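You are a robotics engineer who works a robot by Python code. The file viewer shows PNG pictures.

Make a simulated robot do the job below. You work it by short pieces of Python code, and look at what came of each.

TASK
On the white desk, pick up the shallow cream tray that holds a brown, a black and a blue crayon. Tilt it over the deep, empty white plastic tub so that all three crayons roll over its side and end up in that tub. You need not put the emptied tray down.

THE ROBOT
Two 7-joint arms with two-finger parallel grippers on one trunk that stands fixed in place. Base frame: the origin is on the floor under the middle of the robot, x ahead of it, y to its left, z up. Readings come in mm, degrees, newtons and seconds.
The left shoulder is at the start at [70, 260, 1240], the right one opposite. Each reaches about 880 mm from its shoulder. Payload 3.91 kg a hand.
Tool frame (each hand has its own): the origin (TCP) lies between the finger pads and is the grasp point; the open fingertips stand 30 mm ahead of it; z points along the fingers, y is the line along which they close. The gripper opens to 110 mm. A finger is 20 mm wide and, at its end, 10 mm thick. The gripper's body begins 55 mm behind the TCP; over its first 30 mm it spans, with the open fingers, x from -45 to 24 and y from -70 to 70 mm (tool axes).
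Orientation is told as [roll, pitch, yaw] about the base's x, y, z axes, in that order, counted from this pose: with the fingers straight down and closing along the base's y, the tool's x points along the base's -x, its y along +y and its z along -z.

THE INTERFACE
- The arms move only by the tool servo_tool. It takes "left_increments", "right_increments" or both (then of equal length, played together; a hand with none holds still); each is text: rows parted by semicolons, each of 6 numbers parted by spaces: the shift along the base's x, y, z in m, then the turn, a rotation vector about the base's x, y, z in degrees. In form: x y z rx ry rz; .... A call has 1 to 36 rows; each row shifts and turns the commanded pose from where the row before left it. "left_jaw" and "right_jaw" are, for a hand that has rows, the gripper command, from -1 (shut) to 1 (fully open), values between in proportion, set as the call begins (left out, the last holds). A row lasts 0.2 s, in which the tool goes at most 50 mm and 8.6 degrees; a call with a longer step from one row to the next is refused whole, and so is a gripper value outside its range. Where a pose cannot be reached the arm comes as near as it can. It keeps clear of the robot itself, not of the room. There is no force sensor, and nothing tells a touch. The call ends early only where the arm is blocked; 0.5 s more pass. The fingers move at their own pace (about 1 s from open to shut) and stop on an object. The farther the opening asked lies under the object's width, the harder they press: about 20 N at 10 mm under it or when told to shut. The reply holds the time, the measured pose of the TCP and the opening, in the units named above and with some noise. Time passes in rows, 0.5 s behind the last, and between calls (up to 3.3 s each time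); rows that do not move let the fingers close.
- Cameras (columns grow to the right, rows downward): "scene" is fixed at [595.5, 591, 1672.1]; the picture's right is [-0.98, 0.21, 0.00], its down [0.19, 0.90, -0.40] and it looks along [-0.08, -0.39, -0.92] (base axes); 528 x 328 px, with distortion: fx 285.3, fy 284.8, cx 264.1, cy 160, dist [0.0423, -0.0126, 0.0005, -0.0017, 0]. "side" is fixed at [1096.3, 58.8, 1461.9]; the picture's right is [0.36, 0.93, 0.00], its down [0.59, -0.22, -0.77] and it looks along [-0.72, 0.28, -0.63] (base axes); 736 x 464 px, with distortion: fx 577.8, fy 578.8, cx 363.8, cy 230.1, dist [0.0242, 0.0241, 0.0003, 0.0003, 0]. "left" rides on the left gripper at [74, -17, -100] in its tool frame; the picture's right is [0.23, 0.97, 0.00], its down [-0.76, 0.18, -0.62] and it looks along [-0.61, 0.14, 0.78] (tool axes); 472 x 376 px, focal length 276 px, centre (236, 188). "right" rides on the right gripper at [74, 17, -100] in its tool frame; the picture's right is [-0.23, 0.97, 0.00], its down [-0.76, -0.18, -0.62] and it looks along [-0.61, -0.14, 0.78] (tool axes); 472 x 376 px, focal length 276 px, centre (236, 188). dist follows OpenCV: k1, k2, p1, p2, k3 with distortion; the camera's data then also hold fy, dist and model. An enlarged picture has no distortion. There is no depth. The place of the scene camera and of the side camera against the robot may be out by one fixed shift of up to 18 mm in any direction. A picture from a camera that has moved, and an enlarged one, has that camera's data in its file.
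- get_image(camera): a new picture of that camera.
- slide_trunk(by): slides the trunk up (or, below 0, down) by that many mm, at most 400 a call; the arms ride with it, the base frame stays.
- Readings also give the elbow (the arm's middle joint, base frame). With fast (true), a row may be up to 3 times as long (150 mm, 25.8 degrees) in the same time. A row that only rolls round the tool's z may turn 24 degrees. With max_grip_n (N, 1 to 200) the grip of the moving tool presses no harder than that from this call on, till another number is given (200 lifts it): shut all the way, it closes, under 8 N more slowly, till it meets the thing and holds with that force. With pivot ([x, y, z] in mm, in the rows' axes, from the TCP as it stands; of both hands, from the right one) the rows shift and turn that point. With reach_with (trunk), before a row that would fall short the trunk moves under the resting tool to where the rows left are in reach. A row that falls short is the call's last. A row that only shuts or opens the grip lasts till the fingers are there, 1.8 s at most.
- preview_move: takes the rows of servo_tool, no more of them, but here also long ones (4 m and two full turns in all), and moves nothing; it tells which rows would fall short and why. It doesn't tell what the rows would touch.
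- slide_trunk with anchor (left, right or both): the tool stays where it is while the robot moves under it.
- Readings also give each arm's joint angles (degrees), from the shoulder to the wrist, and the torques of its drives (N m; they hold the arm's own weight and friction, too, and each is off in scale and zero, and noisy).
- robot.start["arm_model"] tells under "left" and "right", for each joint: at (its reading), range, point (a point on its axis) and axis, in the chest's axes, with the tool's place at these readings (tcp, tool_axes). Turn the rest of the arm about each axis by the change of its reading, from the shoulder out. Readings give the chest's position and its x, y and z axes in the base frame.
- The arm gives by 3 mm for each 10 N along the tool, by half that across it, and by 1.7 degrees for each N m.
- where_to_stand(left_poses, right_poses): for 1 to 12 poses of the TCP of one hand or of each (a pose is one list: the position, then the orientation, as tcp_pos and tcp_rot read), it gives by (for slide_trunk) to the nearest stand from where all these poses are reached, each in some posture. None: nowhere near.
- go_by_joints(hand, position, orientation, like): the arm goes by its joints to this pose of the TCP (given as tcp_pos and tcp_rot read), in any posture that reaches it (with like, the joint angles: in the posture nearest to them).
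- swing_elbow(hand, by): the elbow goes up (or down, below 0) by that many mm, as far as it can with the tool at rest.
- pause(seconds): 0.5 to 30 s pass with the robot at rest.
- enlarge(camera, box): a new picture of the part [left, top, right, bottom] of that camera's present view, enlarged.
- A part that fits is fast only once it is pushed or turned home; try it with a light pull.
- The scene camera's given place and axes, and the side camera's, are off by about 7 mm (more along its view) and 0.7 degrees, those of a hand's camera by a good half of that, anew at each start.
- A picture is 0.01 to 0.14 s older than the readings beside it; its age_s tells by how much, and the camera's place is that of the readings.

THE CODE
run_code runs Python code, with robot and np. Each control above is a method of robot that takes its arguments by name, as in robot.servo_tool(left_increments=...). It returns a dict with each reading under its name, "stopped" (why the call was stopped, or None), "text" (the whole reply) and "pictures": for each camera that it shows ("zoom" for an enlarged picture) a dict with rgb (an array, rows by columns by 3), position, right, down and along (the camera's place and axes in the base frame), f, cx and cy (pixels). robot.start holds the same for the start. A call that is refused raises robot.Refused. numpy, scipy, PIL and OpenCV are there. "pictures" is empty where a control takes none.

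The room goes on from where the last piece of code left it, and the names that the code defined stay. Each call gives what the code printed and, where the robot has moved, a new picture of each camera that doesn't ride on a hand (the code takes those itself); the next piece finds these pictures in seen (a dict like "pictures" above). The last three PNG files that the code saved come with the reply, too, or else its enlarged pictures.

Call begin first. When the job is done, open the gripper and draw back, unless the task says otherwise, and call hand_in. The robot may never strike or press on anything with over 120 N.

Request:
begin()

```text
The code runs in /workdir/runs/start0.
clock: 0.0
left_tcp_pos: [429.8, 465.0, 1159.7]
left_tcp_rot: [0.1, 0.0, 0.0]
left_grip_width: 109.8
left_joint angles: [-22.5, 131.5, 22.6, 111.6, -68.7, 32.5, 134.4]
left_joint torques: [13.13, 8.06, 5.19, -6.07, -0.28, -0.2, -0.03]
left_elbow: [196.3, 536.7, 1468.5]
right_tcp_pos: [457.2, 20.2, 1159.2]
right_tcp_rot: [0.0, 0.0, 0.0]
right_grip_width: 109.9
right_joint angles: [128.9, -3.0, -107.7, 95.6, -65.8, 36.7, -169.6]
right_joint torques: [18.25, 5.42, 5.55, -3.85, 0.01, 0.01, -0.04]
right_elbow: [369.4, -210.3, 1468.8]
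trunk travel left (down, up): [-750.0, 190.0]
chest position: [-0.5, 1.4, 1240.7]
chest axes: [[1.0, 0.0, -0.0002], [0.0, 1.0, -0.0002], [0.0002, 0.0002, 1.0]]
at 0 s; pictures: scene, side
```

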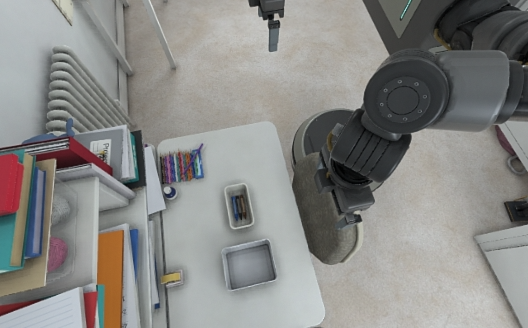

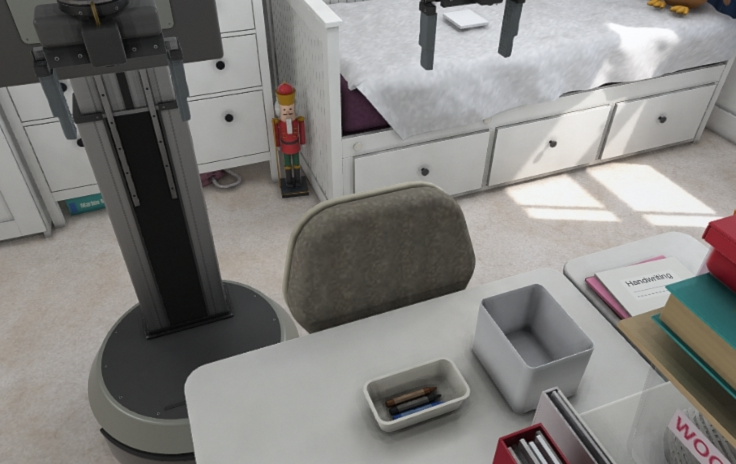

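```python
import numpy as np, cv2
from PIL import Image
print(robot.start.keys())
print(robot.start['arm_model'])
for k,v in robot.start['pictures'].items():
    print(k,{a:b for a,b in v.items() if a!='rgb'})
def save(p,name,scale=1):
    im=Image.fromarray(p['rgb'].astype(np.uint8))
    if scale!=1: im=im.resize((int(im.width*scale),int(im.height*scale)),Image.BICUBIC)
    im.save(name)
z1=robot.enlarge(camera='scene',box=[180,165,320,305])['pictures']['zoom']; save(z1,'z1.png')
z2=robot.enlarge(camera='side',box=[340,260,620,460])['pictures']['zoom']; save(z2,'z2.png')
l=robot.get_image(camera='left')['pictures']['left']; save(l,'l.png',2)
for v in (z1,z2,l): print(v['rgb'].shape,{a:b for a,b in v.items() if a!='rgb'})
```

```text
dict_keys(['stopped', 'text', 'clock', 'left_tcp_pos', 'left_tcp_rot', 'left_grip_width', 'left_joint angles', 'left_joint torques', 'left_elbow', 'right_tcp_pos', 'right_tcp_rot', 'right_grip_width', 'right_joint angles', 'right_joint torques', 'right_elbow', 'trunk travel left (down, up)', 'chest position', 'chest axes', 'pictures', 'arm_model'])
{'left': {'at': [-22.48, 131.48, 22.61, 111.63, -68.71, 32.47, 134.44], 'range': [[-66.0, 170.0], [-23.0, 147.0], [-147.0, 147.0], [2.0, 144.0], [-84.0, 84.0], [-115.0, 115.0], [-172.0, 172.0]], 'point': [[69.8, 187.5, 0.1], [69.8, 259.9, 0.1], [98.5, 344.9, 69.7], [195.5, 535.4, 229.1], [399.9, 435.1, 174.7], [429.0, 464.8, 109.3], [429.1, 464.8, 54.3]], 'axis': [[0.0, -1.0, -0.0002], [0.9241, 0.0001, -0.3821], [-0.2531, -0.749, -0.6123], [0.091, 0.6117, -0.7859], [-0.5903, -0.6024, -0.5372], [-0.7143, 0.6999, 0.0], [-0.0003, -0.0003, 1.0]], 'slides': [False, False, False, False, False, False, False], 'tcp': [429.1, 464.9, -80.7], 'tool_axes': [[-1.0, -0.0004, -0.0003], [-0.0004, 1.0, 0.0003], [0.0003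, 0.0003, -1.0]]}, 'right': {'at': [128.89, -3.03, -107.69, 95.62, -65.84, 36.7, -169.56], 'range': [[-66.0, 170.0], [-23.0, 147.0], [-147.0, 147.0], [2.0, 144.0], [-84.0, 84.0], [-115.0, 115.0], [-172.0, 172.0]], 'point': [[69.8, -188.1, 0.0], [69.8, -260.4, 0.0], [158.0, -254.5, 71.2], [368.6, -211.0, 229.0], [410.4, 12.1, 171.4], [456.0, 20.5, 109.2], [456.0, 20.5, 54.2]], 'axis': [[0.0, -1.0, -0.0002], [0.6279, 0.0002, -0.7783], [0.7772, 0.0527, 0.627], [-0.6107, 0.3034, 0.7315], [0.7883, 0.1456, 0.5978], [-0.1816, 0.9834, 0.0001], [0.0002, 0.0001, -1.0]], 'slides': [False, False, False, False, False, False, False], 'tcp': [456.0, 20.5, -80.8], 'tool_axes': [[-1.0, -0.0004, -0.0002], [-0.0004, 1.0, 0.0001], [0.0002, 0.0001, -1.0]]}}
scene {'position': array([ 595.5,  591. , 1672.1]), 'right': array([-0.9779,  0.2093,  0.    ]), 'down': array([ 0.1915,  0.895 , -0.4029]), 'along': array([-0.0843, -0.3939, -0.9153]), 'f': 285.3, 'cx': 264.1, 'cy': 160.0, 'fy': 284.8, 'dist': array([ 0.0423, -0.0126,  0.0005, -0.0017,  0.    ]), 'model': 'radial', 'age_s': 0.092}
right {'position': array([ 383.7,   38.2, 1259.2]), 'right': array([ 2.270e-01,  9.738e-01, -6.000e-04]), 'down': array([ 0.7619, -0.1773,  0.6229]), 'along': array([ 0.6065, -0.1419, -0.7824]), 'f': 275.8, 'cx': 236.0, 'cy': 188.0, 'age_s': 0.05}
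left {'position': array([ 355.9,  448.3, 1258.7]), 'right': array([-2.275e-01,  9.737e-01, -6.000e-04]), 'down': array([0.7612, 0.1782, 0.6235]), 'along': array([ 0.6073,  0.1414, -0.7818]), 'f': 275.8, 'cx': 236.0, 'cy': 188.0, 'age_s': 0.034}
side {'position': array([1096.3,   58.8, 1461.9]), 'right': array([0.3555, 0.9347, 0.    ]), 'down': array([ 0.5914, -0.2249, -0.7744]), 'along': array([-0.7238,  0.2753, -0.6327]), 'f': 577.8, 'cx': 363.8, 'cy': 230.1, 'fy': 578.8, 'dist': array([0.0242, 0.0241, 0.0003, 0.0003, 0.    ]), 'model': 'radial', 'age_s': 0.053}
(328, 528, 3) {'position': array([ 595.5,  591. , 1672.1]), 'right': array([-0.9779,  0.2093,  0.    ]), 'down': array([ 0.1915,  0.895 , -0.4029]), 'along': array([-0.0843, -0.3939, -0.9153]), 'f': 675.0, 'cx': 296.9, 'cy': -11.8, 'age_s': 0.092}
(461, 736, 3) {'position': array([1096.3,   58.8, 1461.9]), 'right': array([0.3555, 0.9347, 0.    ]), 'down': array([ 0.5914, -0.2249, -0.7744]), 'along': array([-0.7238,  0.2753, -0.6327]), 'f': 1339.0, 'cx': 100.4, 'cy': -68.7, 'age_s': 0.053}
(376, 472, 3) {'position': array([ 355.9,  448.3, 1258.7]), 'right': array([-2.275e-01,  9.737e-01, -6.000e-04]), 'down': array([0.7612, 0.1782, 0.6235]), 'along': array([ 0.6073,  0.1414, -0.7818]), 'f': 275.8, 'cx': 236.0, 'cy': 188.0, 'age_s': 0.034}
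at 0 s; pictures: z1.png, z2.png, l.png
```

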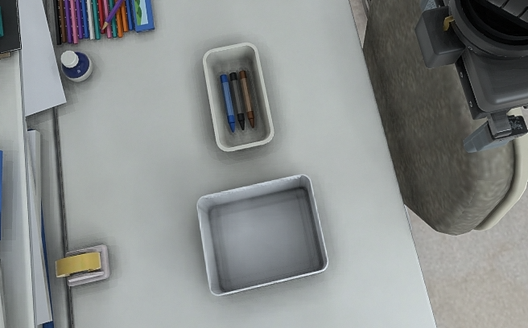

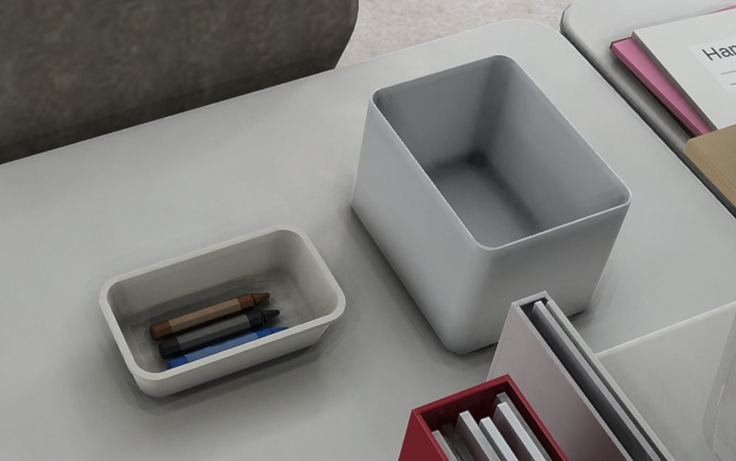

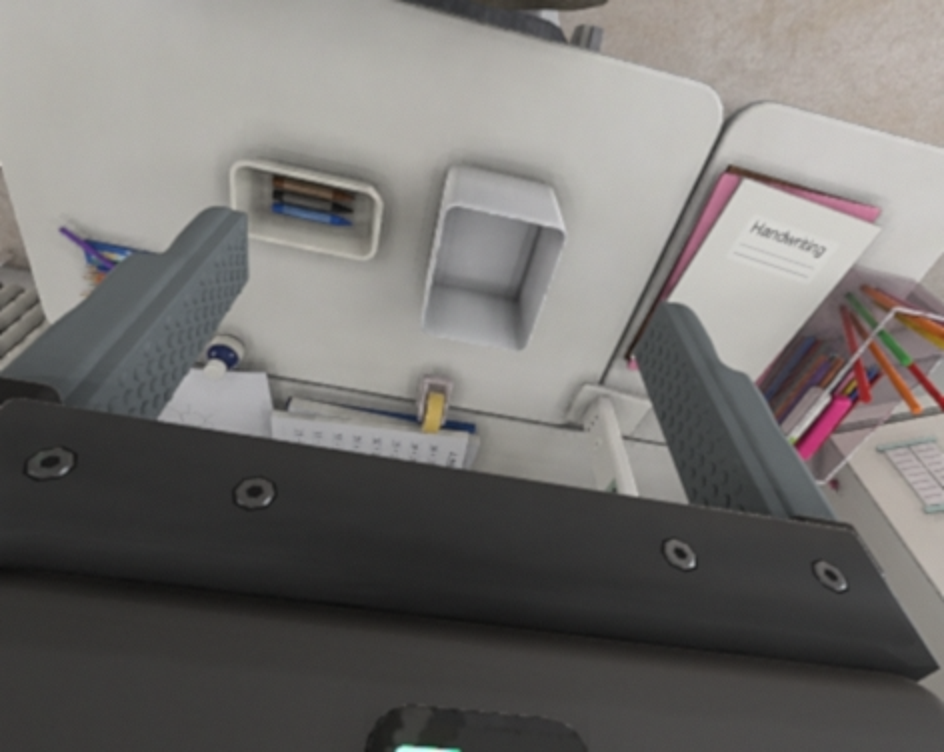

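```python
def ray(p,u,v):
    if 'dist' in p and p.get('dist') is not None:
        K=np.array([[p['f'],0,p['cx']],[0,p.get('fy',p['f']),p['cy']],[0,0,1]])
        x,y=cv2.undistortPoints(np.array([[[u,v]]],float),K,np.array(p['dist']))[0,0]
    else:
        x=(u-p['cx'])/p['f']; y=(v-p['cy'])/p['f']
    d=np.array(p['along'])+x*np.array(p['right'])+y*np.array(p['down'])
    return np.array(p['position'],float),d/np.linalg.norm(d)
def tri(obs):
    A=np.zeros((3,3));b=np.zeros(3);rs=[]
    for p,u,v in obs:
        o,d=ray(p,u,v);M=np.eye(3)-np.outer(d,d);A+=M;b+=M@o;rs.append((o,M))
    X=np.linalg.solve(A,b)
    return X.round(1),[round(float(np.linalg.norm(M@(X-o))),1) for o,M in rs]
def onz(p,u,v,z):
    o,d=ray(p,u,v);return (o+d*(z-o[2])/d[2]).round(1)
def proj(p,X):
    q=np.array(X,float)-p['position'];z=q@p['along']
    return np.array([p['cx']+p['f']*(q@p['right'])/z,p['cy']+p['f']*(q@p['down'])/z])
# tub rim: corners
print('tub')
print(tri([(z1,308,177),(z2,374,92),(l,449/2,206/2)]))
print(tri([(z1,326,268),(z2,505,56),(l,563/2,229/2)]))
print(tri([(z1,212,293),(z2,630,200),(l,524/2,346/2)]))
print(tri([(z1,199,199),(z2,487,249),(l,425/2,326/2)]))
print('tray')
print(tri([(z1,253,45),(z2,104,288),(l,234/2,163/2)]))
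print(tri([(z1,271,140),(z2,296,229),(l,379/2,190/2)]))
print(tri([(z1,221,149),(z2,342,311),(l,373/2,257/2)]))
print(tri([(z1,205,53),(z2,145,380)]))
print('crayon tip')
print(tri([(z1,253,128),(z2,270,295)]))
print(tri([(z1,243,130),(z2,279,312)]))
r=robot.get_image(camera='right')['pictures']['right']; save(r,'r.png',2)
s=robot.get_image(camera='scene')['pictures']['scene']; save(s,'s.png',2.5)
s2=robot.get_image(camera='side')['pictures']['side']; save(s2,'s2.png',1.8)
```

```text
tub
(array([550. , 471. , 776.4]), [5.1, 2.5, 4.5])
(array([550.1, 580.4, 772. ]), [6.3, 3.3, 5.5])
(array([691. , 581.8, 769.1]), [8.5, 3.8, 7.1])
(array([690.4, 471.2, 769.1]), [8.8, 4.3, 7.6])
tray
(array([585.5, 255.1, 700.6]), [6.6, 2.1, 5.3])
(array([584.2, 399.9, 695.5]), [8.5, 3.4, 7.1])
(array([657.8, 399.3, 697.5]), [8.0, 2.4, 6.9])
(array([663.6, 252.7, 711.5]), [0.7, 0.7])
crayon tip
(array([614. , 369.1, 676.4]), [0.6, 0.6])
(array([628.8, 368.8, 676.4]), [0.8, 0.8])
at 0 s; pictures: r.png, s.png, s2.png
```

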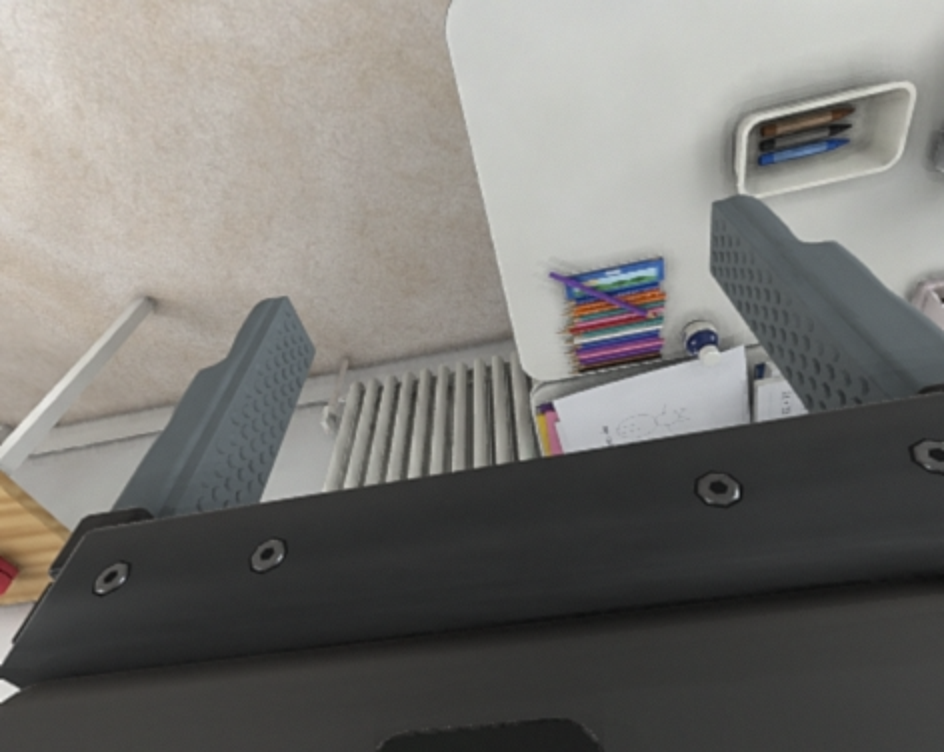

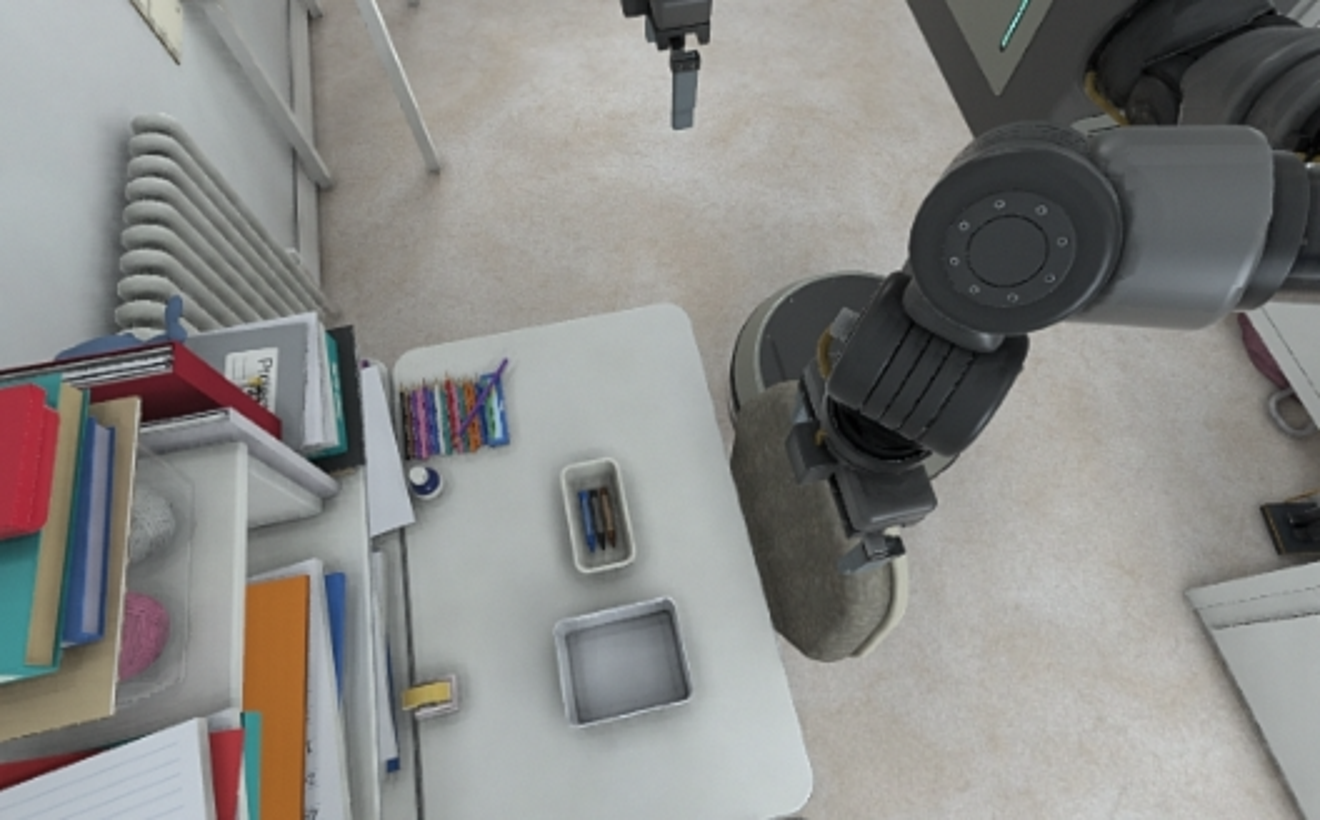

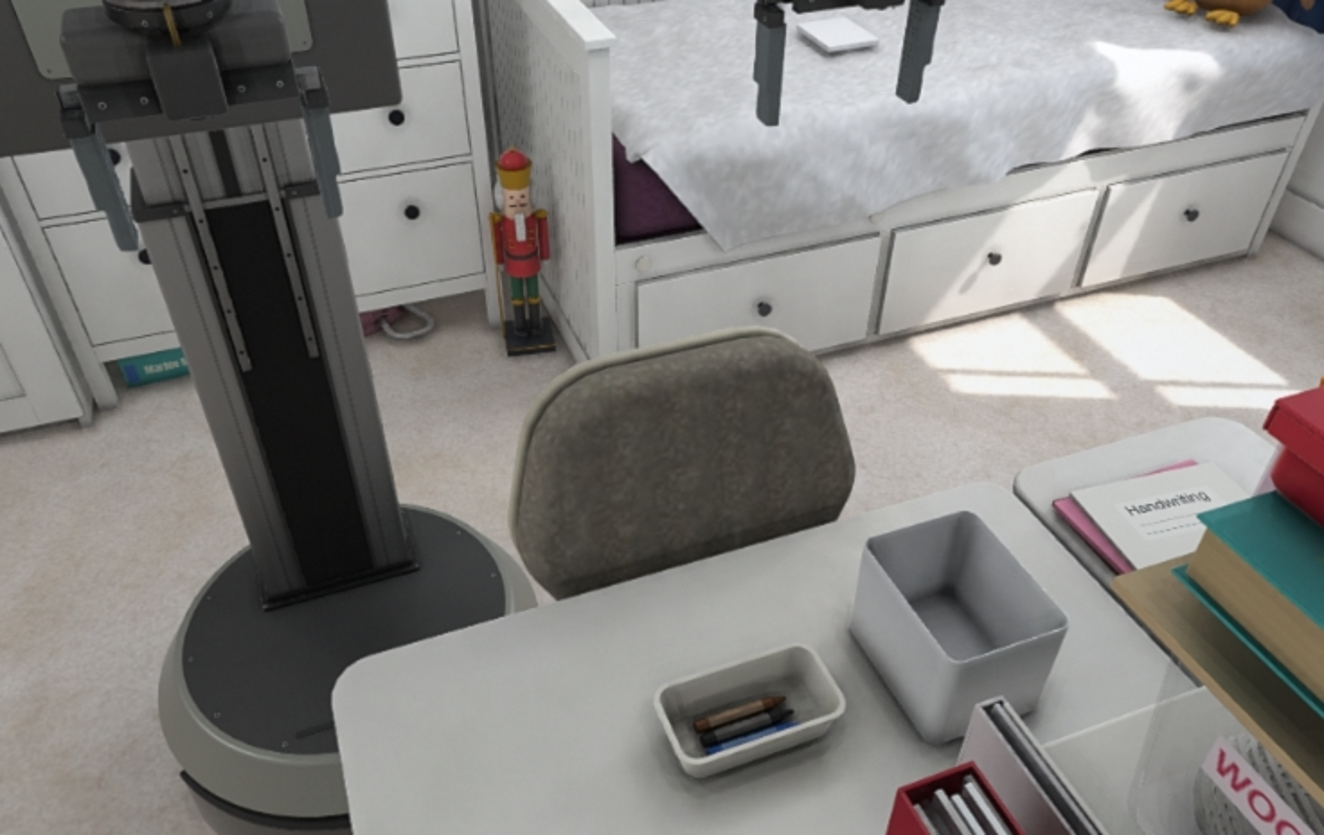

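```python
from scipy.spatial.transform import Rotation as Rot
R0=np.diag([-1.,1,-1])
def rpy2R(r): return Rot.from_euler('xyz',r,degrees=True).as_matrix()@R0
def R2rpy(R): return Rot.from_matrix(R@R0.T).as_euler('xyz',degrees=True)
def rv(v): return Rot.from_rotvec(np.radians(np.array(v,float))).as_matrix()
cmd={'p':np.array(robot.start['left_tcp_pos'],float),'R':rpy2R([0,0,0])}
last=robot.start
def rows_from(poses):
    p,R=cmd['p'],cmd['R'];out=[]
    for q,S in poses:
        d=(q-p)/1000; w=np.degrees(Rot.from_matrix(S@R.T).as_rotvec())
        out.append(' '.join('%.5f'%x for x in d)+' '+' '.join('%.4f'%x for x in w)); p,R=q,S
    return '; '.join(out)
def line(p,R,step=25,ang=5,p0=None,R0_=None,smooth=True):
    p=np.array(p,float);p0=cmd['p'] if p0 is None else p0;Ra=cmd['R'] if R0_ is None else R0_
    w=Rot.from_matrix(R@Ra.T).as_rotvec()
    n=max(np.linalg.norm(p-p0)/step,np.degrees(np.linalg.norm(w))/ang)
    n=max(1,int(np.ceil(n*(1.5 if smooth else 1))))
    out=[]
    for i in range(1,n+1):
        t=i/n
        if smooth: t=3*t*t-2*t**3
        out.append((p0+(p-p0)*t,Rot.from_rotvec(w*t).as_matrix()@Ra))
    return out
def show(r):
    print('t',r['clock'],'stopped',r['stopped'],'pos',r['left_tcp_pos'],'rot',r['left_tcp_rot'],'w',r['left_grip_width'])
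    print('   j',r['left_joint angles'],'elbow',r['left_elbow'],'chest',r['chest position'],'tq',r['left_joint torques'])
def play(poses,**kw):
    global last
    for i in range(0,len(poses),36):
        ch=poses[i:i+36]
        r=robot.servo_tool(left_increments=rows_from(ch),**kw); last=r
        cmd['p'],cmd['R']=ch[-1]
        show(r)
        e=np.linalg.norm(np.array(r['left_tcp_pos'])-cmd['p'])
        if r['stopped'] or e>6:
            print('!!',e,r['text']); break
    return r
def go(p,R,step=25,ang=5,**kw): return play(line(p,R,step,ang),**kw)
def cam(c='left'): return robot.get_image(camera=c)['pictures'][c]
print(robot.preview_move(left_increments=rows_from(line([530,330,960],rpy2R([0,0,0]))))['text'])
r=go([530,330,960],rpy2R([0,0,0]),step=35)
print(r['text'])
l1=cam(); save(l1,'l1.png',2)
```

```text
every row is in reach
t 3.0 stopped None pos [530.5, 331.1, 958.2] rot [0.1, 0.0, 0.0] w 109.8
   j [-63.9, 146.8, 38.0, 101.9, -50.0, 14.2, 153.7] elbow [374.3, 451.9, 1363.9] chest [-0.5, 1.3, 1240.5] tq [22.31, 1.15, 5.36, -3.08, -0.13, -0.28, -0.04]
clock: 3.0
left_tcp_pos: [530.5, 331.1, 958.2]
left_tcp_rot: [0.1, 0.0, 0.0]
left_grip_width: 109.8
left_joint angles: [-63.9, 146.8, 38.0, 101.9, -50.0, 14.2, 153.7]
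left_joint torques: [22.31, 1.15, 5.36, -3.08, -0.13, -0.28, -0.04]
left_elbow: [374.3, 451.9, 1363.9]
right_tcp_pos: [457.4, 20.5, 1159.1]
right_tcp_rot: [0.0, 0.0, 0.0]
right_grip_width: 109.9
right_joint angles: [128.9, -3.1, -107.7, 95.5, -65.9, 36.7, -169.6]
right_joint torques: [17.63, 5.99, 5.3, -3.86, 0.09, 0.05, -0.11]
right_elbow: [368.5, -208.9, 1469.6]
left joints allow a turn about the tool's z of: [320.0, -20.0]
trunk travel left (down, up): [-750.0, 190.0]
chest position: [-0.5, 1.3, 1240.5]
chest axes: [[1.0, 0.0, -0.0001], [0.0, 1.0, -0.0002], [0.0001, 0.0002, 1.0]]
at 3 s; pictures: scene, side, l1.png
```

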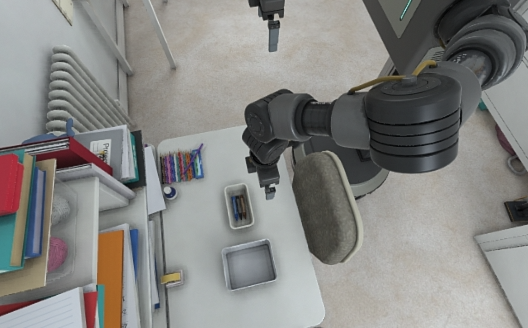

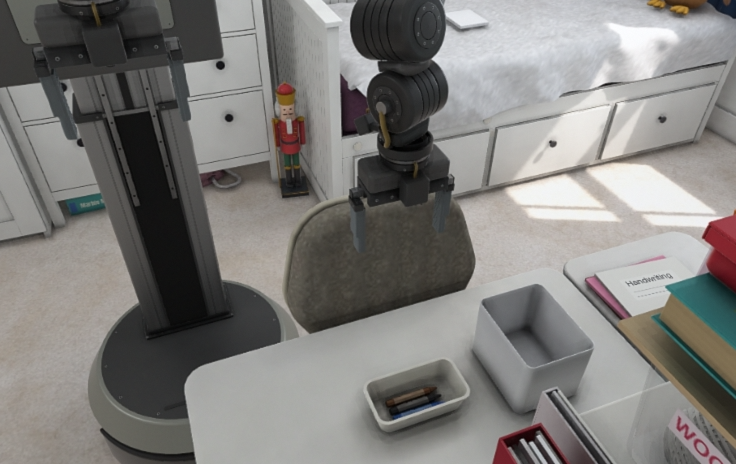

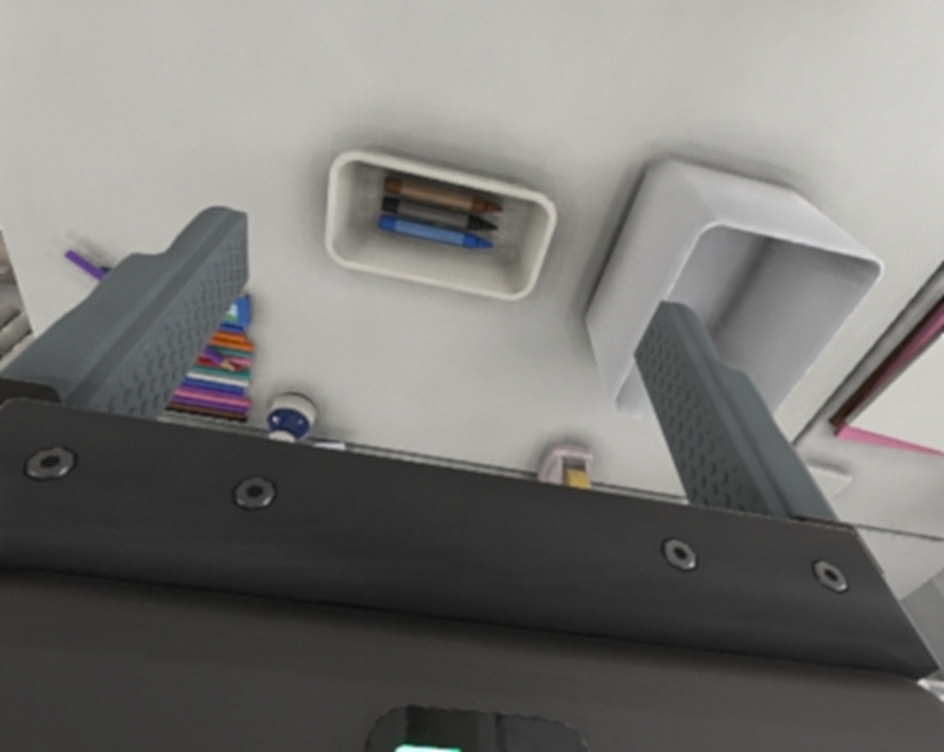

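```python
sc=seen['scene']; sd=seen['side']
zc=robot.enlarge(camera='scene',box=[270,130,400,280])['pictures']['zoom']; save(zc,'zc.png',2)
zl=robot.enlarge(camera='left',box=[150,60,300,165])['pictures']['zoom']; save(zl,'zl.png',2)
zs=robot.enlarge(camera='side',box=[350,345,480,445])['pictures']['zoom']; save(zs,'zs.png',1.3)
for v in (zc,zl,zs): print(v['rgb'].shape,{a:b for a,b in v.items() if a!='rgb'})
print('brown tip',tri([(l,353/2,196/2),(l1,503/2,208/2)]))
r0=robot.start['pictures']['right']
print('brown tip',tri([(l,353/2,196/2),(l1,503/2,208/2),(r0,857/2,111/2)]))
print('blue tip',tri([(l,353/2,222/2),(l1,494/2,245/2),(r0,851/2,141/2)]))
```

```text
(328, 528, 3) {'position': array([ 595.5,  591. , 1672.1]), 'right': array([-0.9779,  0.2093,  0.    ]), 'down': array([ 0.1915,  0.895 , -0.4029]), 'along': array([-0.0843, -0.3939, -0.9153]), 'f': 627.4, 'cx': 109.0, 'cy': 65.9, 'age_s': 0.054}
(376, 472, 3) {'position': array([ 456.5,  312.4, 1060.2]), 'right': array([-2.280e-01,  9.737e-01,  6.000e-04]), 'down': array([0.7623, 0.1781, 0.6223]), 'along': array([ 0.6058,  0.1423, -0.7828]), 'f': 868.0, 'cx': 270.6, 'cy': 425.6, 'age_s': 0.03}
(461, 736, 3) {'position': array([1096.3,   58.8, 1461.9]), 'right': array([0.3555, 0.9347, 0.    ]), 'down': array([ 0.5914, -0.2249, -0.7744]), 'along': array([-0.7238,  0.2753, -0.6327]), 'f': 2683.5, 'cx': 130.7, 'cy': -531.5, 'age_s': 0.082}
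brown tip (array([604.7, 371.2, 659.2]), [0.5, 0.5])
brown tip (array([597.9, 371.6, 677.2]), [2.1, 3.1, 1.4])
blue tip (array([628.7, 373.6, 673. ]), [2.2, 3.5, 1.5])
at 3 s; pictures: zc.png, zl.png, zs.png
```

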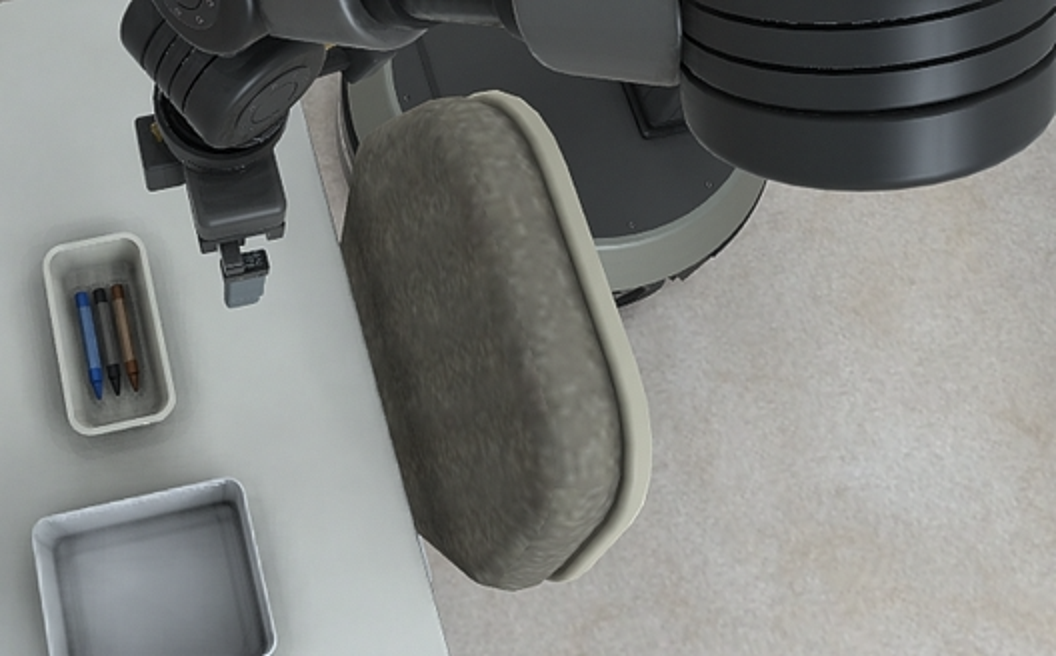

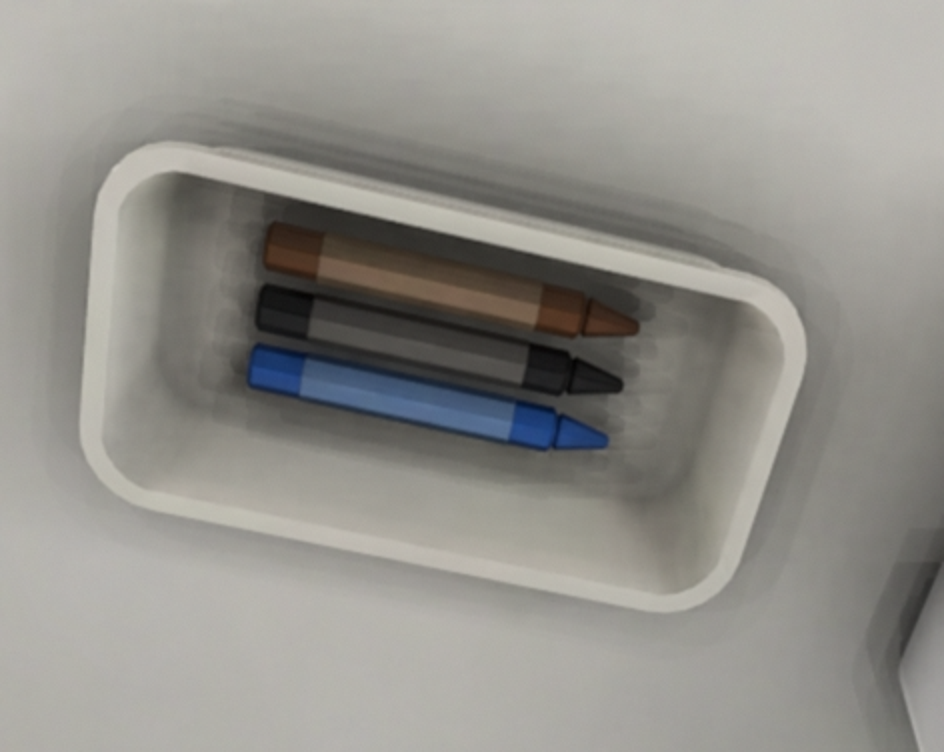

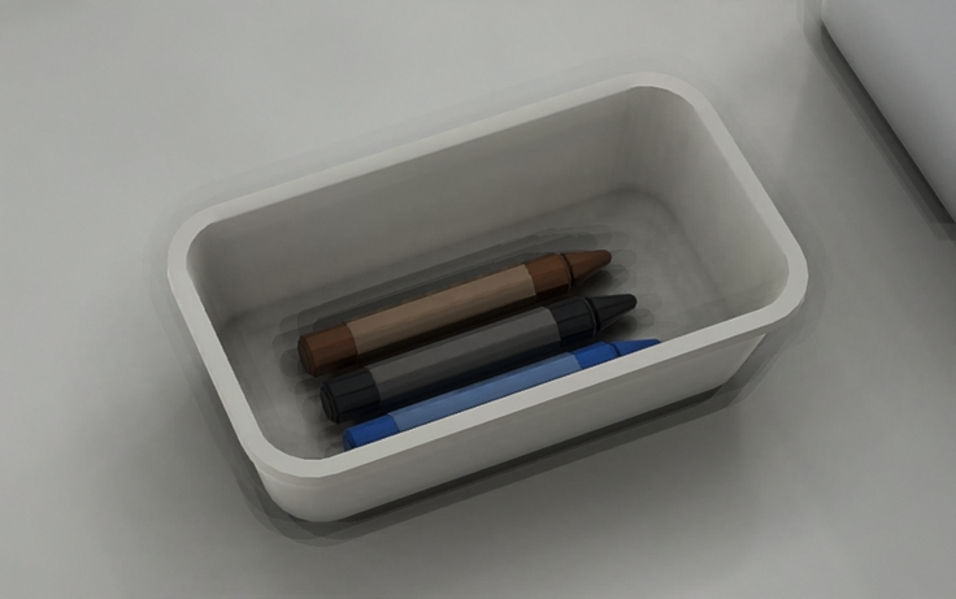

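```python
AM=robot.start['arm_model']['left']
at=np.array(AM['at']);rng=np.array(AM['range']);PT=np.array(AM['point']);AX=np.array(AM['axis']);AX/=np.linalg.norm(AX,axis=1)[:,None]
TA=np.array(AM['tool_axes']).T; U_,_,V_=np.linalg.svd(TA); TA=U_@V_
def fk(q,chest):
    R=np.eye(3);t=np.array(chest,float);pts=[];axs=[]
    for i in range(7):
        pts.append(R@PT[i]+t);axs.append(R@AX[i])
        Q=rv(AX[i]*(q[i]-at[i])); t=t+R@(PT[i]-Q@PT[i]); R=R@Q
    return R@np.array(AM['tcp'])+t,R@TA,np.array(pts),np.array(axs)
p,R,pts,_=fk(last['left_joint angles'],last['chest position']);print(p,R2rpy(R),pts.round())
mid=rng.mean(1);half=(rng[:,1]-rng[:,0])/2
def ik(p,R,q0,chest,it=80,null=0.0):
    q=np.array(q0,float)
    for k in range(it):
        x,S,pts,axs=fk(q,chest)
        e=np.r_[(p-x)/300,Rot.from_matrix(R@S.T).as_rotvec()]
        J=np.vstack([np.cross(axs,x-pts).T/300,axs.T])
        Ji=J.T@np.linalg.inv(J@J.T+1e-4*np.eye(6))
        dq=Ji@e
        if null and k<it-10: dq+=(np.eye(7)-Ji@J)@(-null*((q-mid)/half)**3)
        n=np.abs(dq).max()
        if n>0.3: dq*=0.3/n
        q=np.clip(q+np.degrees(dq),rng[:,0],rng[:,1])
        if not null and np.linalg.norm(e)<1e-4: break
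    return q,np.linalg.norm(e)
print('chair',tri([(zc,648/2,470/2),(sd,430,184)]),tri([(zc,565/2,170/2),(sd,322,203)]))
print('shelf', tri([(sc,232/2.5,410/2.5),(sd,975/1.8,703/1.8)]), tri([(sc,182/2.5,343/2.5),(sd,897/1.8,790/1.8)]), tri([(sc,140/2.5,398/2.5),(sd,1112/1.8,580/1.8)]))
print('desk corner',tri([(sc,683/2.5,308/2.5),(sd,340/1.8,672/1.8)]))
```

```text
[529.24945748 330.92840295 960.47709898] [ 0.00318996  0.01006143 -0.00219724] [[  69.  189. 1241.]
 [  69.  261. 1241.]
 [ 155.  323. 1283.]
 [ 374.  452. 1363.]
 [ 512.  323. 1226.]
 [ 529.  331. 1150.]
 [ 529.  331. 1095.]]
chair (array([281.3, 516. , 817. ]), [9.8, 9.8]) (array([268.1, 299.1, 818.6]), [9.0, 9.0])
shelf (array([ 903.4,  274.8, 1098.1]), [1.8, 1.8]) (array([ 935.2,  213.9, 1119.4]), [0.6, 0.6]) (array([ 922.1,  298.5, 1183.7]), [1.3, 1.3])
desk corner (array([ 4.300e+02, -4.000e-01,  6.595e+02]), [1.6, 1.6])
at 3 s; pictures: none, as the robot has not moved
```

```python
def plan(pre,yaw,tilt,draft=8):
    # tool at grasp: closes along y; pitch pre (neg: fingers point forward), roll draft (fingers point to +y)
    Rg=rv([draft,0,0])@rv([0,pre,0])@R0
    C=np.array([615,327,700.]); G=np.array([615,254,703.]); off=G-C
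    out=[]
    def pose(c,Q): return (np.array(c)+Q@off,Q@Rg)
    out.append(pose(C+[0,0,120],np.eye(3)));out.append(pose(C,np.eye(3)));out.append(pose(C+[0,0,150],np.eye(3)))
    for t in np.linspace(0.2,1,5): out.append(pose(C+[0,200*t,150],rv([0,0,yaw*t])))
    for t in np.linspace(0.125,1,8): out.append(pose([615,527,850-20*t],rv([0,0,yaw])@rv([0,tilt*t,0])))
    return out
print(R2rpy(plan(-30,-90,110)[1][1]),plan(-30,-90,110)[1][1][:,2],plan(-30,-90,110)[-1][1][:,2])
seeds=[[-40,130,30,100,-50,14,150],[50,40,-60,100,0,30,0],[60,60,-80,90,20,40,100],[30,20,-20,90,0,60,-90]]
for (pre,yaw,tilt) in [(-30,-90,115),(-40,-90,115),(30,-90,-115),(0,-90,-115),(-30,0,115),(30,0,-115)]:
  for cz in (1240,1140,1040):
    P=plan(pre,yaw,tilt)
    for sdd in seeds[:3]:
        q=np.array(sdd,float);worst=0;mm=999;qs=[]
        for k,(p,R) in enumerate(P):
            q,e=ik(p,R,q,[0,1,cz],it=60 if k==0 else 25,null=0.15);worst=max(worst,e);mm=min(mm,(half-abs(q-mid)).min());qs.append(q)
        if worst<0.01: print(pre,yaw,tilt,cz,'margin',round(mm),qs[1].round(),qs[7].round(),qs[-1].round())
```

```text
[  9.21774892 -29.6785891   -4.59393934] [ 0.5         0.12052744 -0.8575973 ] [ 0.12052744  0.97688793 -0.17653076]
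at 3 s; pictures: none, as the robot has not moved
```

```python
from scipy.optimize import least_squares
def ik2(p,R,q0,chest,w=0.01):
    def f(q):
        x,S,_,_=fk(q,chest)
        return np.r_[(p-x)/100,3*Rot.from_matrix(R@S.T).as_rotvec(),w*((q-mid)/half)**3,0.0003*(q-q0)]
    s=least_squares(f,np.clip(q0,rng[:,0]+.1,rng[:,1]-.1),bounds=(rng[:,0],rng[:,1]),max_nfev=25)
    return s.x,np.linalg.norm(s.fun[:6])
P=plan(-30,-90,115)
for sdd in seeds[:3]:
    q=np.array(sdd,float)
    print('seed',sdd)
    for p,R in P:
        q,e=ik2(p,R,q,[0,1,1100],w=0.05); print(p.round(),q.round(),round(e,3),fk(q,[0,1,1100])[2][3].round())
```

```text
seed [-40, 130, 30, 100, -50, 14, 150]
[615. 254. 823.] [-66. 147.  45. 110. -46. -21. 157.] 0.497 [ 380.  449. 1214.]
[615. 254. 703.] [-66. 147.  28. 111. -24. -24. 151.] 1.208 [ 378.  455. 1207.]
[615. 254. 853.] [-66. 147.  50. 110. -53. -20. 159.] 0.37 [ 380.  447. 1217.]
[592. 298. 853.] [-64. 142.  44. 112. -42. -19. 136.] 0.002 [ 360.  478. 1215.]
[572. 348. 853.] [-57. 132.  31. 112. -26.  -9. 108.] 0.001 [ 309.  530. 1222.]
[556. 404. 853.] [-52. 126.  22. 105. -19.   9.  82.] 0.001 [ 270.  560. 1220.]
[546. 464. 853.] [-51. 124.  15.  93. -17.  30.  60.] 0.001 [ 259.  570. 1215.]
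[542. 527. 853.] [-56. 127.  11.  75. -14.  53.  40.] 0.002 [ 281.  559. 1204.]
[542. 526. 850.] [-53. 130.  14.  83. -30.  37.  34.] 0.001 [ 286.  547. 1224.]
[542. 526. 848.] [-54. 132.  20.  89. -42.  22.  34.] 0.001 [ 297.  535. 1232.]
[542. 525. 845.] [-56. 136.  24.  93. -52.   7.  38.] 0.001 [ 319.  515. 1234.]
[542. 524. 842.] [-60. 142.  26.  96. -61.  -4.  44.] 0.002 [ 349.  484. 1227.]
[542. 524. 838.] [-66. 147.  29.  97. -72. -14.  52.] 0.057 [ 378.  454. 1208.]
[542. 524. 835.] [-66. 147.  29. 102. -80. -21.  57.] 0.504 [ 378.  454. 1208.]
[542. 524. 832.] [-66. 147.  26. 103. -84. -28.  58.] 0.985 [ 378.  455. 1207.]
[542. 524. 829.] [-66. 147.  22. 102. -84. -35.  56.] 1.505 [ 377.  457. 1205.]
seed [50, 40, -60, 100, 0, 30, 0]
[615. 254. 823.] [  32.   12.  -22.  106.   20. -107.   -1.] 0.001 [294. 329. 801.]
[615. 254. 703.] [ 22.   9. -19.  96.  18. -88.  -1.] 0.0 [240. 310. 764.]
[615. 254. 853.] [  35.   11.  -20.  108.   16. -111.    0.] 0.001 [308. 324. 811.]
[592. 298. 853.] [  30.    7.   -4.  112.   23. -113.  -37.] 0.002 [287. 303. 791.]
[572. 348. 853.] [  34.   -8.   29.  112.    1. -115.  -64.] 0.193 [303. 222. 803.]
[556. 404. 853.] [  39.   -7.   43.  103.    0. -115.  -91.] 0.594 [328. 237. 823.]
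[546. 464. 853.] [  46.    3.   48.   84.    0. -115. -113.] 0.935 [354. 305. 852.]
[542. 527. 853.] [  70.   40.   65.    2.  -84. -115.  -54.] 0.429 [ 328.  527. 1018.]
[542. 526. 850.] [  75.   40.   42.    2.  -84. -107.  -53.] 0.595 [ 344.  519. 1050.]
[542. 526. 848.] [ 81.  38.   0.   2. -84. -80. -48.] 0.818 [ 370.  493. 1086.]
[542. 525. 845.] [ 87.  32. -44.   2. -84. -53. -39.] 1.008 [ 404.  441. 1104.]
[542. 524. 842.] [ 88.  21. -97.   2. -84. -17. -22.] 1.143 [ 434.  366. 1082.]
[542. 524. 838.] [  83.   12. -124.    2.  -84.   -7.   -7.] 1.206 [ 441.  313. 1040.]
[542. 524. 835.] [  77.    6. -140.    2.  -84.   -8.    5.] 1.174 [433. 280. 991.]
[542. 524. 832.] [  72.    4. -133.    2.  -84.  -31.   11.] 1.056 [423. 267. 960.]
[542. 524. 829.] [  67.    5. -118.    2.  -84.  -61.   15.] 0.874 [414. 267. 940.]
seed [60, 60, -80, 90, 20, 40, 100]
[615. 254. 823.] [  98.   31. -112.  102.  -68.  -28.  157.] 0.002 [ 408.  430. 1136.]
[615. 254. 703.] [ 73.  32. -95.  91. -63. -43. 139.] 0.001 [ 391.  437. 1002.]
[615. 254. 853.] [ 102.   31. -112.  103.  -69.  -24.  159.] 0.002 [ 405.  430. 1160.]
[592. 298. 853.] [  99.   46. -106.  110.  -62.  -24.  130.] 0.001 [ 352.  513. 1134.]
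[572. 348. 853.] [ 93.  60. -97. 110. -57. -14.  98.] 0.0 [ 288.  572. 1106.]
[556. 404. 853.] [ 90.  68. -93. 103. -56.   2.  69.] 0.0 [ 242.  599. 1097.]
[546. 464. 853.] [ 93.  69. -98.  88. -60.  20.  40.] 0.001 [ 234.  603. 1106.]
[542. 527. 853.] [ 103.   61. -118.   65.  -66.   42.    7.] 0.001 [ 273.  580. 1133.]
[542. 526. 850.] [ 106.   62. -118.   75.  -68.   24.   13.] 0.001 [ 270.  580. 1144.]
[542. 526. 848.] [ 109.   59. -120.   83.  -70.   10.   20.] 0.001 [ 280.  572. 1155.]
[542. 525. 845.] [ 111.   54. -126.   90.  -73.   -2.   29.] 0.001 [ 303.  552. 1170.]
[542. 524. 842.] [ 112.   46. -134.   94.  -75.  -11.   39.] 0.001 [ 337.  518. 1183.]
[542. 524. 838.] [ 110.   35. -143.   95.  -78.  -16.   51.] 0.001 [ 377.  465. 1188.]
[542. 524. 835.] [ 105.   28. -147.   91.  -84.  -21.   58.] 0.127 [ 408.  421. 1164.]
[542. 524. 832.] [  98.   25. -147.   79.  -84.  -27.   52.] 0.672 [ 419.  408. 1122.]
[542. 524. 829.] [  67.    5. -118.    2.  -84.  -61.   15.] 0.874 [414. 267. 940.]
at 3 s; pictures: none, as the robot has not moved
```

```python
import time
def ik3(p,R,q0,chest):
    def f(q):
        x,S,_,_=fk(q,chest)
        return np.r_[(p-x)/10,30*Rot.from_matrix(R@S.T).as_rotvec(),0.3*((q-mid)/half)**5]
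    s=least_squares(f,np.clip(q0,rng[:,0]+.1,rng[:,1]-.1),bounds=(rng[:,0],rng[:,1]),max_nfev=40)
    return s.x,np.linalg.norm(s.fun[:6])/10
t0=time.time()
for (pre,yaw,tilt) in [(-45,-90,110),(-45,-75,110),(-35,-90,110),(0,-90,-110),(15,-90,-110),(15,0,-110)]:
  for cz in (1300,1200,1100,1000):
    P=plan(pre,yaw,tilt); P=[P[i] for i in (1,2,5,7,9,11,13,15)]
    q=np.array([73,32,-95,91,-63,-43,139.]);o=[]
    for p,R in P:
        q,e=ik3(p,R,q,[0,1,cz]); o.append((q,e))
    print(pre,yaw,tilt,cz,'err',[round(e,2) for q,e in o],'marg',[int((half-abs(q-mid)).min()) for q,e in o],o[0][0].round(),o[-1][0].round(),fk(o[-1][0],[0,1,cz])[2][3].round())
print(time.time()-t0)
```

```text
-45 -90 110 1300 err [np.float64(0.0), np.float64(0.0), np.float64(0.0), np.float64(0.0), np.float64(0.0), np.float64(0.0), np.float64(0.0), np.float64(0.0)] marg [48, 50, 50, 22, 28, 23, 13, 1] [ 39.  26. -87.  63.   7. -42.  78.] [  65.   19. -125.   44.  -83.  -44.   41.] [ 394.  361. 1130.]
-45 -90 110 1200 err [np.float64(0.0), np.float64(0.0), np.float64(0.0), np.float64(0.0), np.float64(0.0), np.float64(0.0), np.float64(0.0), np.float64(0.14)] marg [57, 33, 37, 27, 22, 17, 9, 0] [ 41.  35. -77.  85.  -4. -56.  77.] [  85.   20. -147.   70.  -84.  -25.   57.] [ 428.  374. 1143.]
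-45 -90 110 1100 err [np.float64(0.0), np.float64(0.0), np.float64(0.0), np.float64(0.0), np.float64(0.0), np.float64(0.0), np.float64(0.0), np.float64(0.47)] marg [44, 12, 40, 21, 16, 12, 6, 0] [ 45.  38. -65. 100. -34. -66.  94.] [ 100.   26. -147.   83.  -84.  -23.   53.] [ 417.  411. 1136.]
-45 -90 110 1000 err [np.float64(0.0), np.float64(0.0), np.float64(0.0), np.float64(0.0), np.float64(0.0), np.float64(0.0), np.float64(0.0), np.float64(0.73)] marg [17, 5, 31, 8, 10, 7, 1, 0] [ 82.  37. -97. 108. -67. -54. 149.] [ 115.   30. -147.   90.  -84.  -19.   45.] [ 387.  433. 1117.]
-45 -75 110 1300 err [np.float64(0.0), np.float64(0.0), np.float64(0.0), np.float64(0.0), np.float64(0.0), np.float64(0.0), np.float64(0.0), np.float64(0.0)] marg [48, 50, 55, 37, 31, 21, 10, 14] [ 39.  26. -87.  63.   7. -42.  78.] [ 53.  19. -61.  26. -69. -91.   4.] [ 371.  359. 1090.]
-45 -75 110 1200 err [np.float64(0.0), np.float64(0.0), np.float64(0.0), np.float64(0.0), np.float64(0.0), np.float64(0.0), np.float64(0.0), np.float64(0.38)] marg [57, 33, 37, 33, 25, 16, 6, 0] [ 41.  35. -77.  85.  -4. -56.  77.] [  82.   15. -147.   54.  -84.  -10.   54.] [ 432.  343. 1122.]
-45 -75 110 1100 err [np.float64(0.0), np.float64(0.0), np.float64(0.0), np.float64(0.0), np.float64(0.0), np.float64(0.0), np.float64(0.0), np.float64(0.73)] marg [44, 12, 37, 27, 18, 11, 3, 0] [ 45.  38. -65. 100. -34. -66.  94.] [  98.   22. -147.   72.  -84.  -10.   55.] [ 428.  385. 1124.]
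-45 -75 110 1000 err [np.float64(0.0), np.float64(0.0), np.float64(0.0), np.float64(0.0), np.float64(0.0), np.float64(0.0), np.float64(0.0), np.float64(1.05)] marg [17, 5, 32, 20, 12, 7, 0, 0] [ 82.  37. -97. 108. -67. -54. 149.] [ 112.   25. -147.   81.  -84.   -7.   50.] [ 403.  408. 1106.]
-35 -90 110 1300 err [np.float64(0.0), np.float64(0.0), np.float64(0.0), np.float64(0.0), np.float64(0.0), np.float64(0.0), np.float64(0.0), np.float64(0.01)] marg [47, 41, 44, 29, 27, 21, 9, 8] [ 39.  24. -74.  62. -11. -45.  78.] [ 52.  23. -82.  37. -76. -89.  16.] [ 355.  381. 1081.]
-35 -90 110 1200 err [np.float64(0.0), np.float64(0.0), np.float64(0.0), np.float64(0.0), np.float64(0.0), np.float64(0.0), np.float64(0.0), np.float64(0.45)] marg [52, 18, 39, 24, 21, 14, 5, 0] [ 43.  32. -68.  82. -32. -57.  91.] [  78.   17. -147.   55.  -84.  -30.   52.] [ 423.  353. 1095.]
-35 -90 110 1100 err [np.float64(0.0), np.float64(0.0), np.float64(0.0), np.float64(0.0), np.float64(0.0), np.float64(0.0), np.float64(0.0), np.float64(0.82)] marg [21, 11, 31, 18, 15, 10, 1, 0] [ 61.  35. -78.  93. -62. -55. 127.] [  95.   24. -147.   74.  -84.  -29.   49.] [ 423.  400. 1102.]
-35 -90 110 1000 err [np.float64(0.0), np.float64(0.0), np.float64(0.0), np.float64(0.0), np.float64(0.0), np.float64(0.0), np.float64(0.04), np.float64(1.07)] marg [16, 8, 24, 12, 9, 6, 0, 0] [  91.   33. -107.  103.  -68.  -38.  155.] [ 110.   29. -147.   83.  -84.  -27.   42.] [ 397.  429. 1092.]
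0 -90 -110 1300 err [np.float64(0.1), np.float64(0.0), np.float64(0.0), np.float64(0.0), np.float64(0.0), np.float64(0.14), np.float64(0.72), np.float64(1.21)] marg [0, 15, 22, 26, 30, 8, 8, 0] [  61.   -3. -147.   15.  -43.   29.  138.] [ 36.  38. -63.  11.  -0. 115.  56.] [ 268.  473. 1055.]
0 -90 -110 1200 err [np.float64(0.0), np.float64(0.0), np.float64(0.0), np.float64(0.0), np.float64(0.0), np.float64(0.0), np.float64(0.28), np.float64(0.69)] marg [16, 14, 18, 20, 25, 27, 4, 0] [  72.   11. -108.   41.  -67.   -3.  124.] [ 40.  43. -60.  17.  -0. 115.  64.] [272. 501. 986.]
0 -90 -110 1100 err [np.float64(0.0), np.float64(0.0), np.float64(0.0), np.float64(0.0), np.float64(0.0), np.float64(0.0), np.float64(0.0), np.float64(0.26)] marg [14, 12, 14, 14, 18, 22, 10, 0] [  87.   16. -118.   63.  -69.    5.  139.] [ 45.  48. -57.  24.  -0. 115.  72.] [274. 526. 921.]
0 -90 -110 1000 err [np.float64(0.0), np.float64(0.0), np.float64(0.0), np.float64(0.0), np.float64(0.0), np.float64(0.0), np.float64(0.0), np.float64(0.0)] marg [13, 11, 11, 9, 12, 11, 17, 5] [ 101.   17. -124.   73.  -70.   14.  145.] [ 48.  55. -51.  37.  -0. 110.  82.] [258. 558. 859.]
15 -90 -110 1300 err [np.float64(0.54), np.float64(0.07), np.float64(0.0), np.float64(0.0), np.float64(0.0), np.float64(0.0), np.float64(0.43), np.float64(0.98)] marg [0, 0, 15, 22, 28, 25, 8, 6] [  63.   -2. -147.   18.  -50.   37.  136.] [ 41.  40. -79.  10.  -0. 108.  51.] [ 277.  483. 1072.]
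15 -90 -110 1200 err [np.float64(0.19), np.float64(0.0), np.float64(0.0), np.float64(0.0), np.float64(0.0), np.float64(0.0), np.float64(0.02), np.float64(0.49)] marg [0, 7, 12, 16, 22, 26, 10, 0] [  73.   -3. -147.   22.  -61.   43.  131.] [ 48.  43. -79.  11.  -0. 115.  58.] [ 294.  497. 1005.]
15 -90 -110 1100 err [np.float64(0.0), np.float64(0.0), np.float64(0.0), np.float64(0.0), np.float64(0.0), np.float64(0.0), np.float64(0.0), np.float64(0.1)] marg [3, 4, 10, 11, 16, 20, 25, 0] [  84.   -1. -143.   32.  -71.   43.  127.] [ 55.  49. -78.  19.  -0. 115.  66.] [295. 527. 950.]
15 -90 -110 1000 err [np.float64(0.0), np.float64(0.03), np.float64(0.0), np.float64(0.0), np.float64(0.0), np.float64(0.0), np.float64(0.0), np.float64(0.0)] marg [6, 0, 6, 7, 10, 14, 16, 10] [  99.    4. -140.   49.  -75.   43.  131.] [ 61.  62. -75.  42.   0. 105.  76.] [253. 580. 907.]
15 0 -110 1300 err [np.float64(0.54), np.float64(0.07), np.float64(0.09), np.float64(0.2), np.float64(0.0), np.float64(0.0), np.float64(0.0), np.float64(0.0)] marg [0, 0, 0, 0, 25, 59, 59, 46] [  63.   -2. -147.   18.  -50.   37.  136.] [ 12.  27. -33.  56.  37.  17.  48.] [169. 416. 968.]
15 0 -110 1200 err [np.float64(0.19), np.float64(0.0), np.float64(0.0), np.float64(0.06), np.float64(0.0), np.float64(0.0), np.float64(0.0), np.float64(0.0)] marg [0, 7, 5, 0, 19, 41, 46, 43] [  73.   -3. -147.   22.  -61.   43.  131.] [ 11.  40. -39.  82.  40.  -3.  47.] [150. 489. 907.]
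15 0 -110 1100 err [np.float64(0.0), np.float64(0.0), np.float64(0.0), np.float64(0.05), np.float64(0.0), np.float64(0.0), np.float64(0.0), np.float64(0.0)] marg [3, 4, 0, 0, 15, 27, 33, 38] [  84.   -1. -143.   32.  -71.   43.  127.] [ 17.  53. -49.  99.  45. -20.  48.] [163. 549. 871.]
15 0 -110 1000 err [np.float64(0.0), np.float64(0.03), np.float64(0.12), np.float64(0.25), np.float64(0.0), np.float64(0.0), np.float64(0.0), np.float64(0.0)] marg [6, 0, 0, 0, 12, 19, 26, 32] [  99.    4. -140.   49.  -75.   43.  131.] [ 32.  64. -60. 112.  46. -35.  52.] [183. 590. 848.]
18.308887243270874
at 3 s; pictures: none, as the robot has not moved
```

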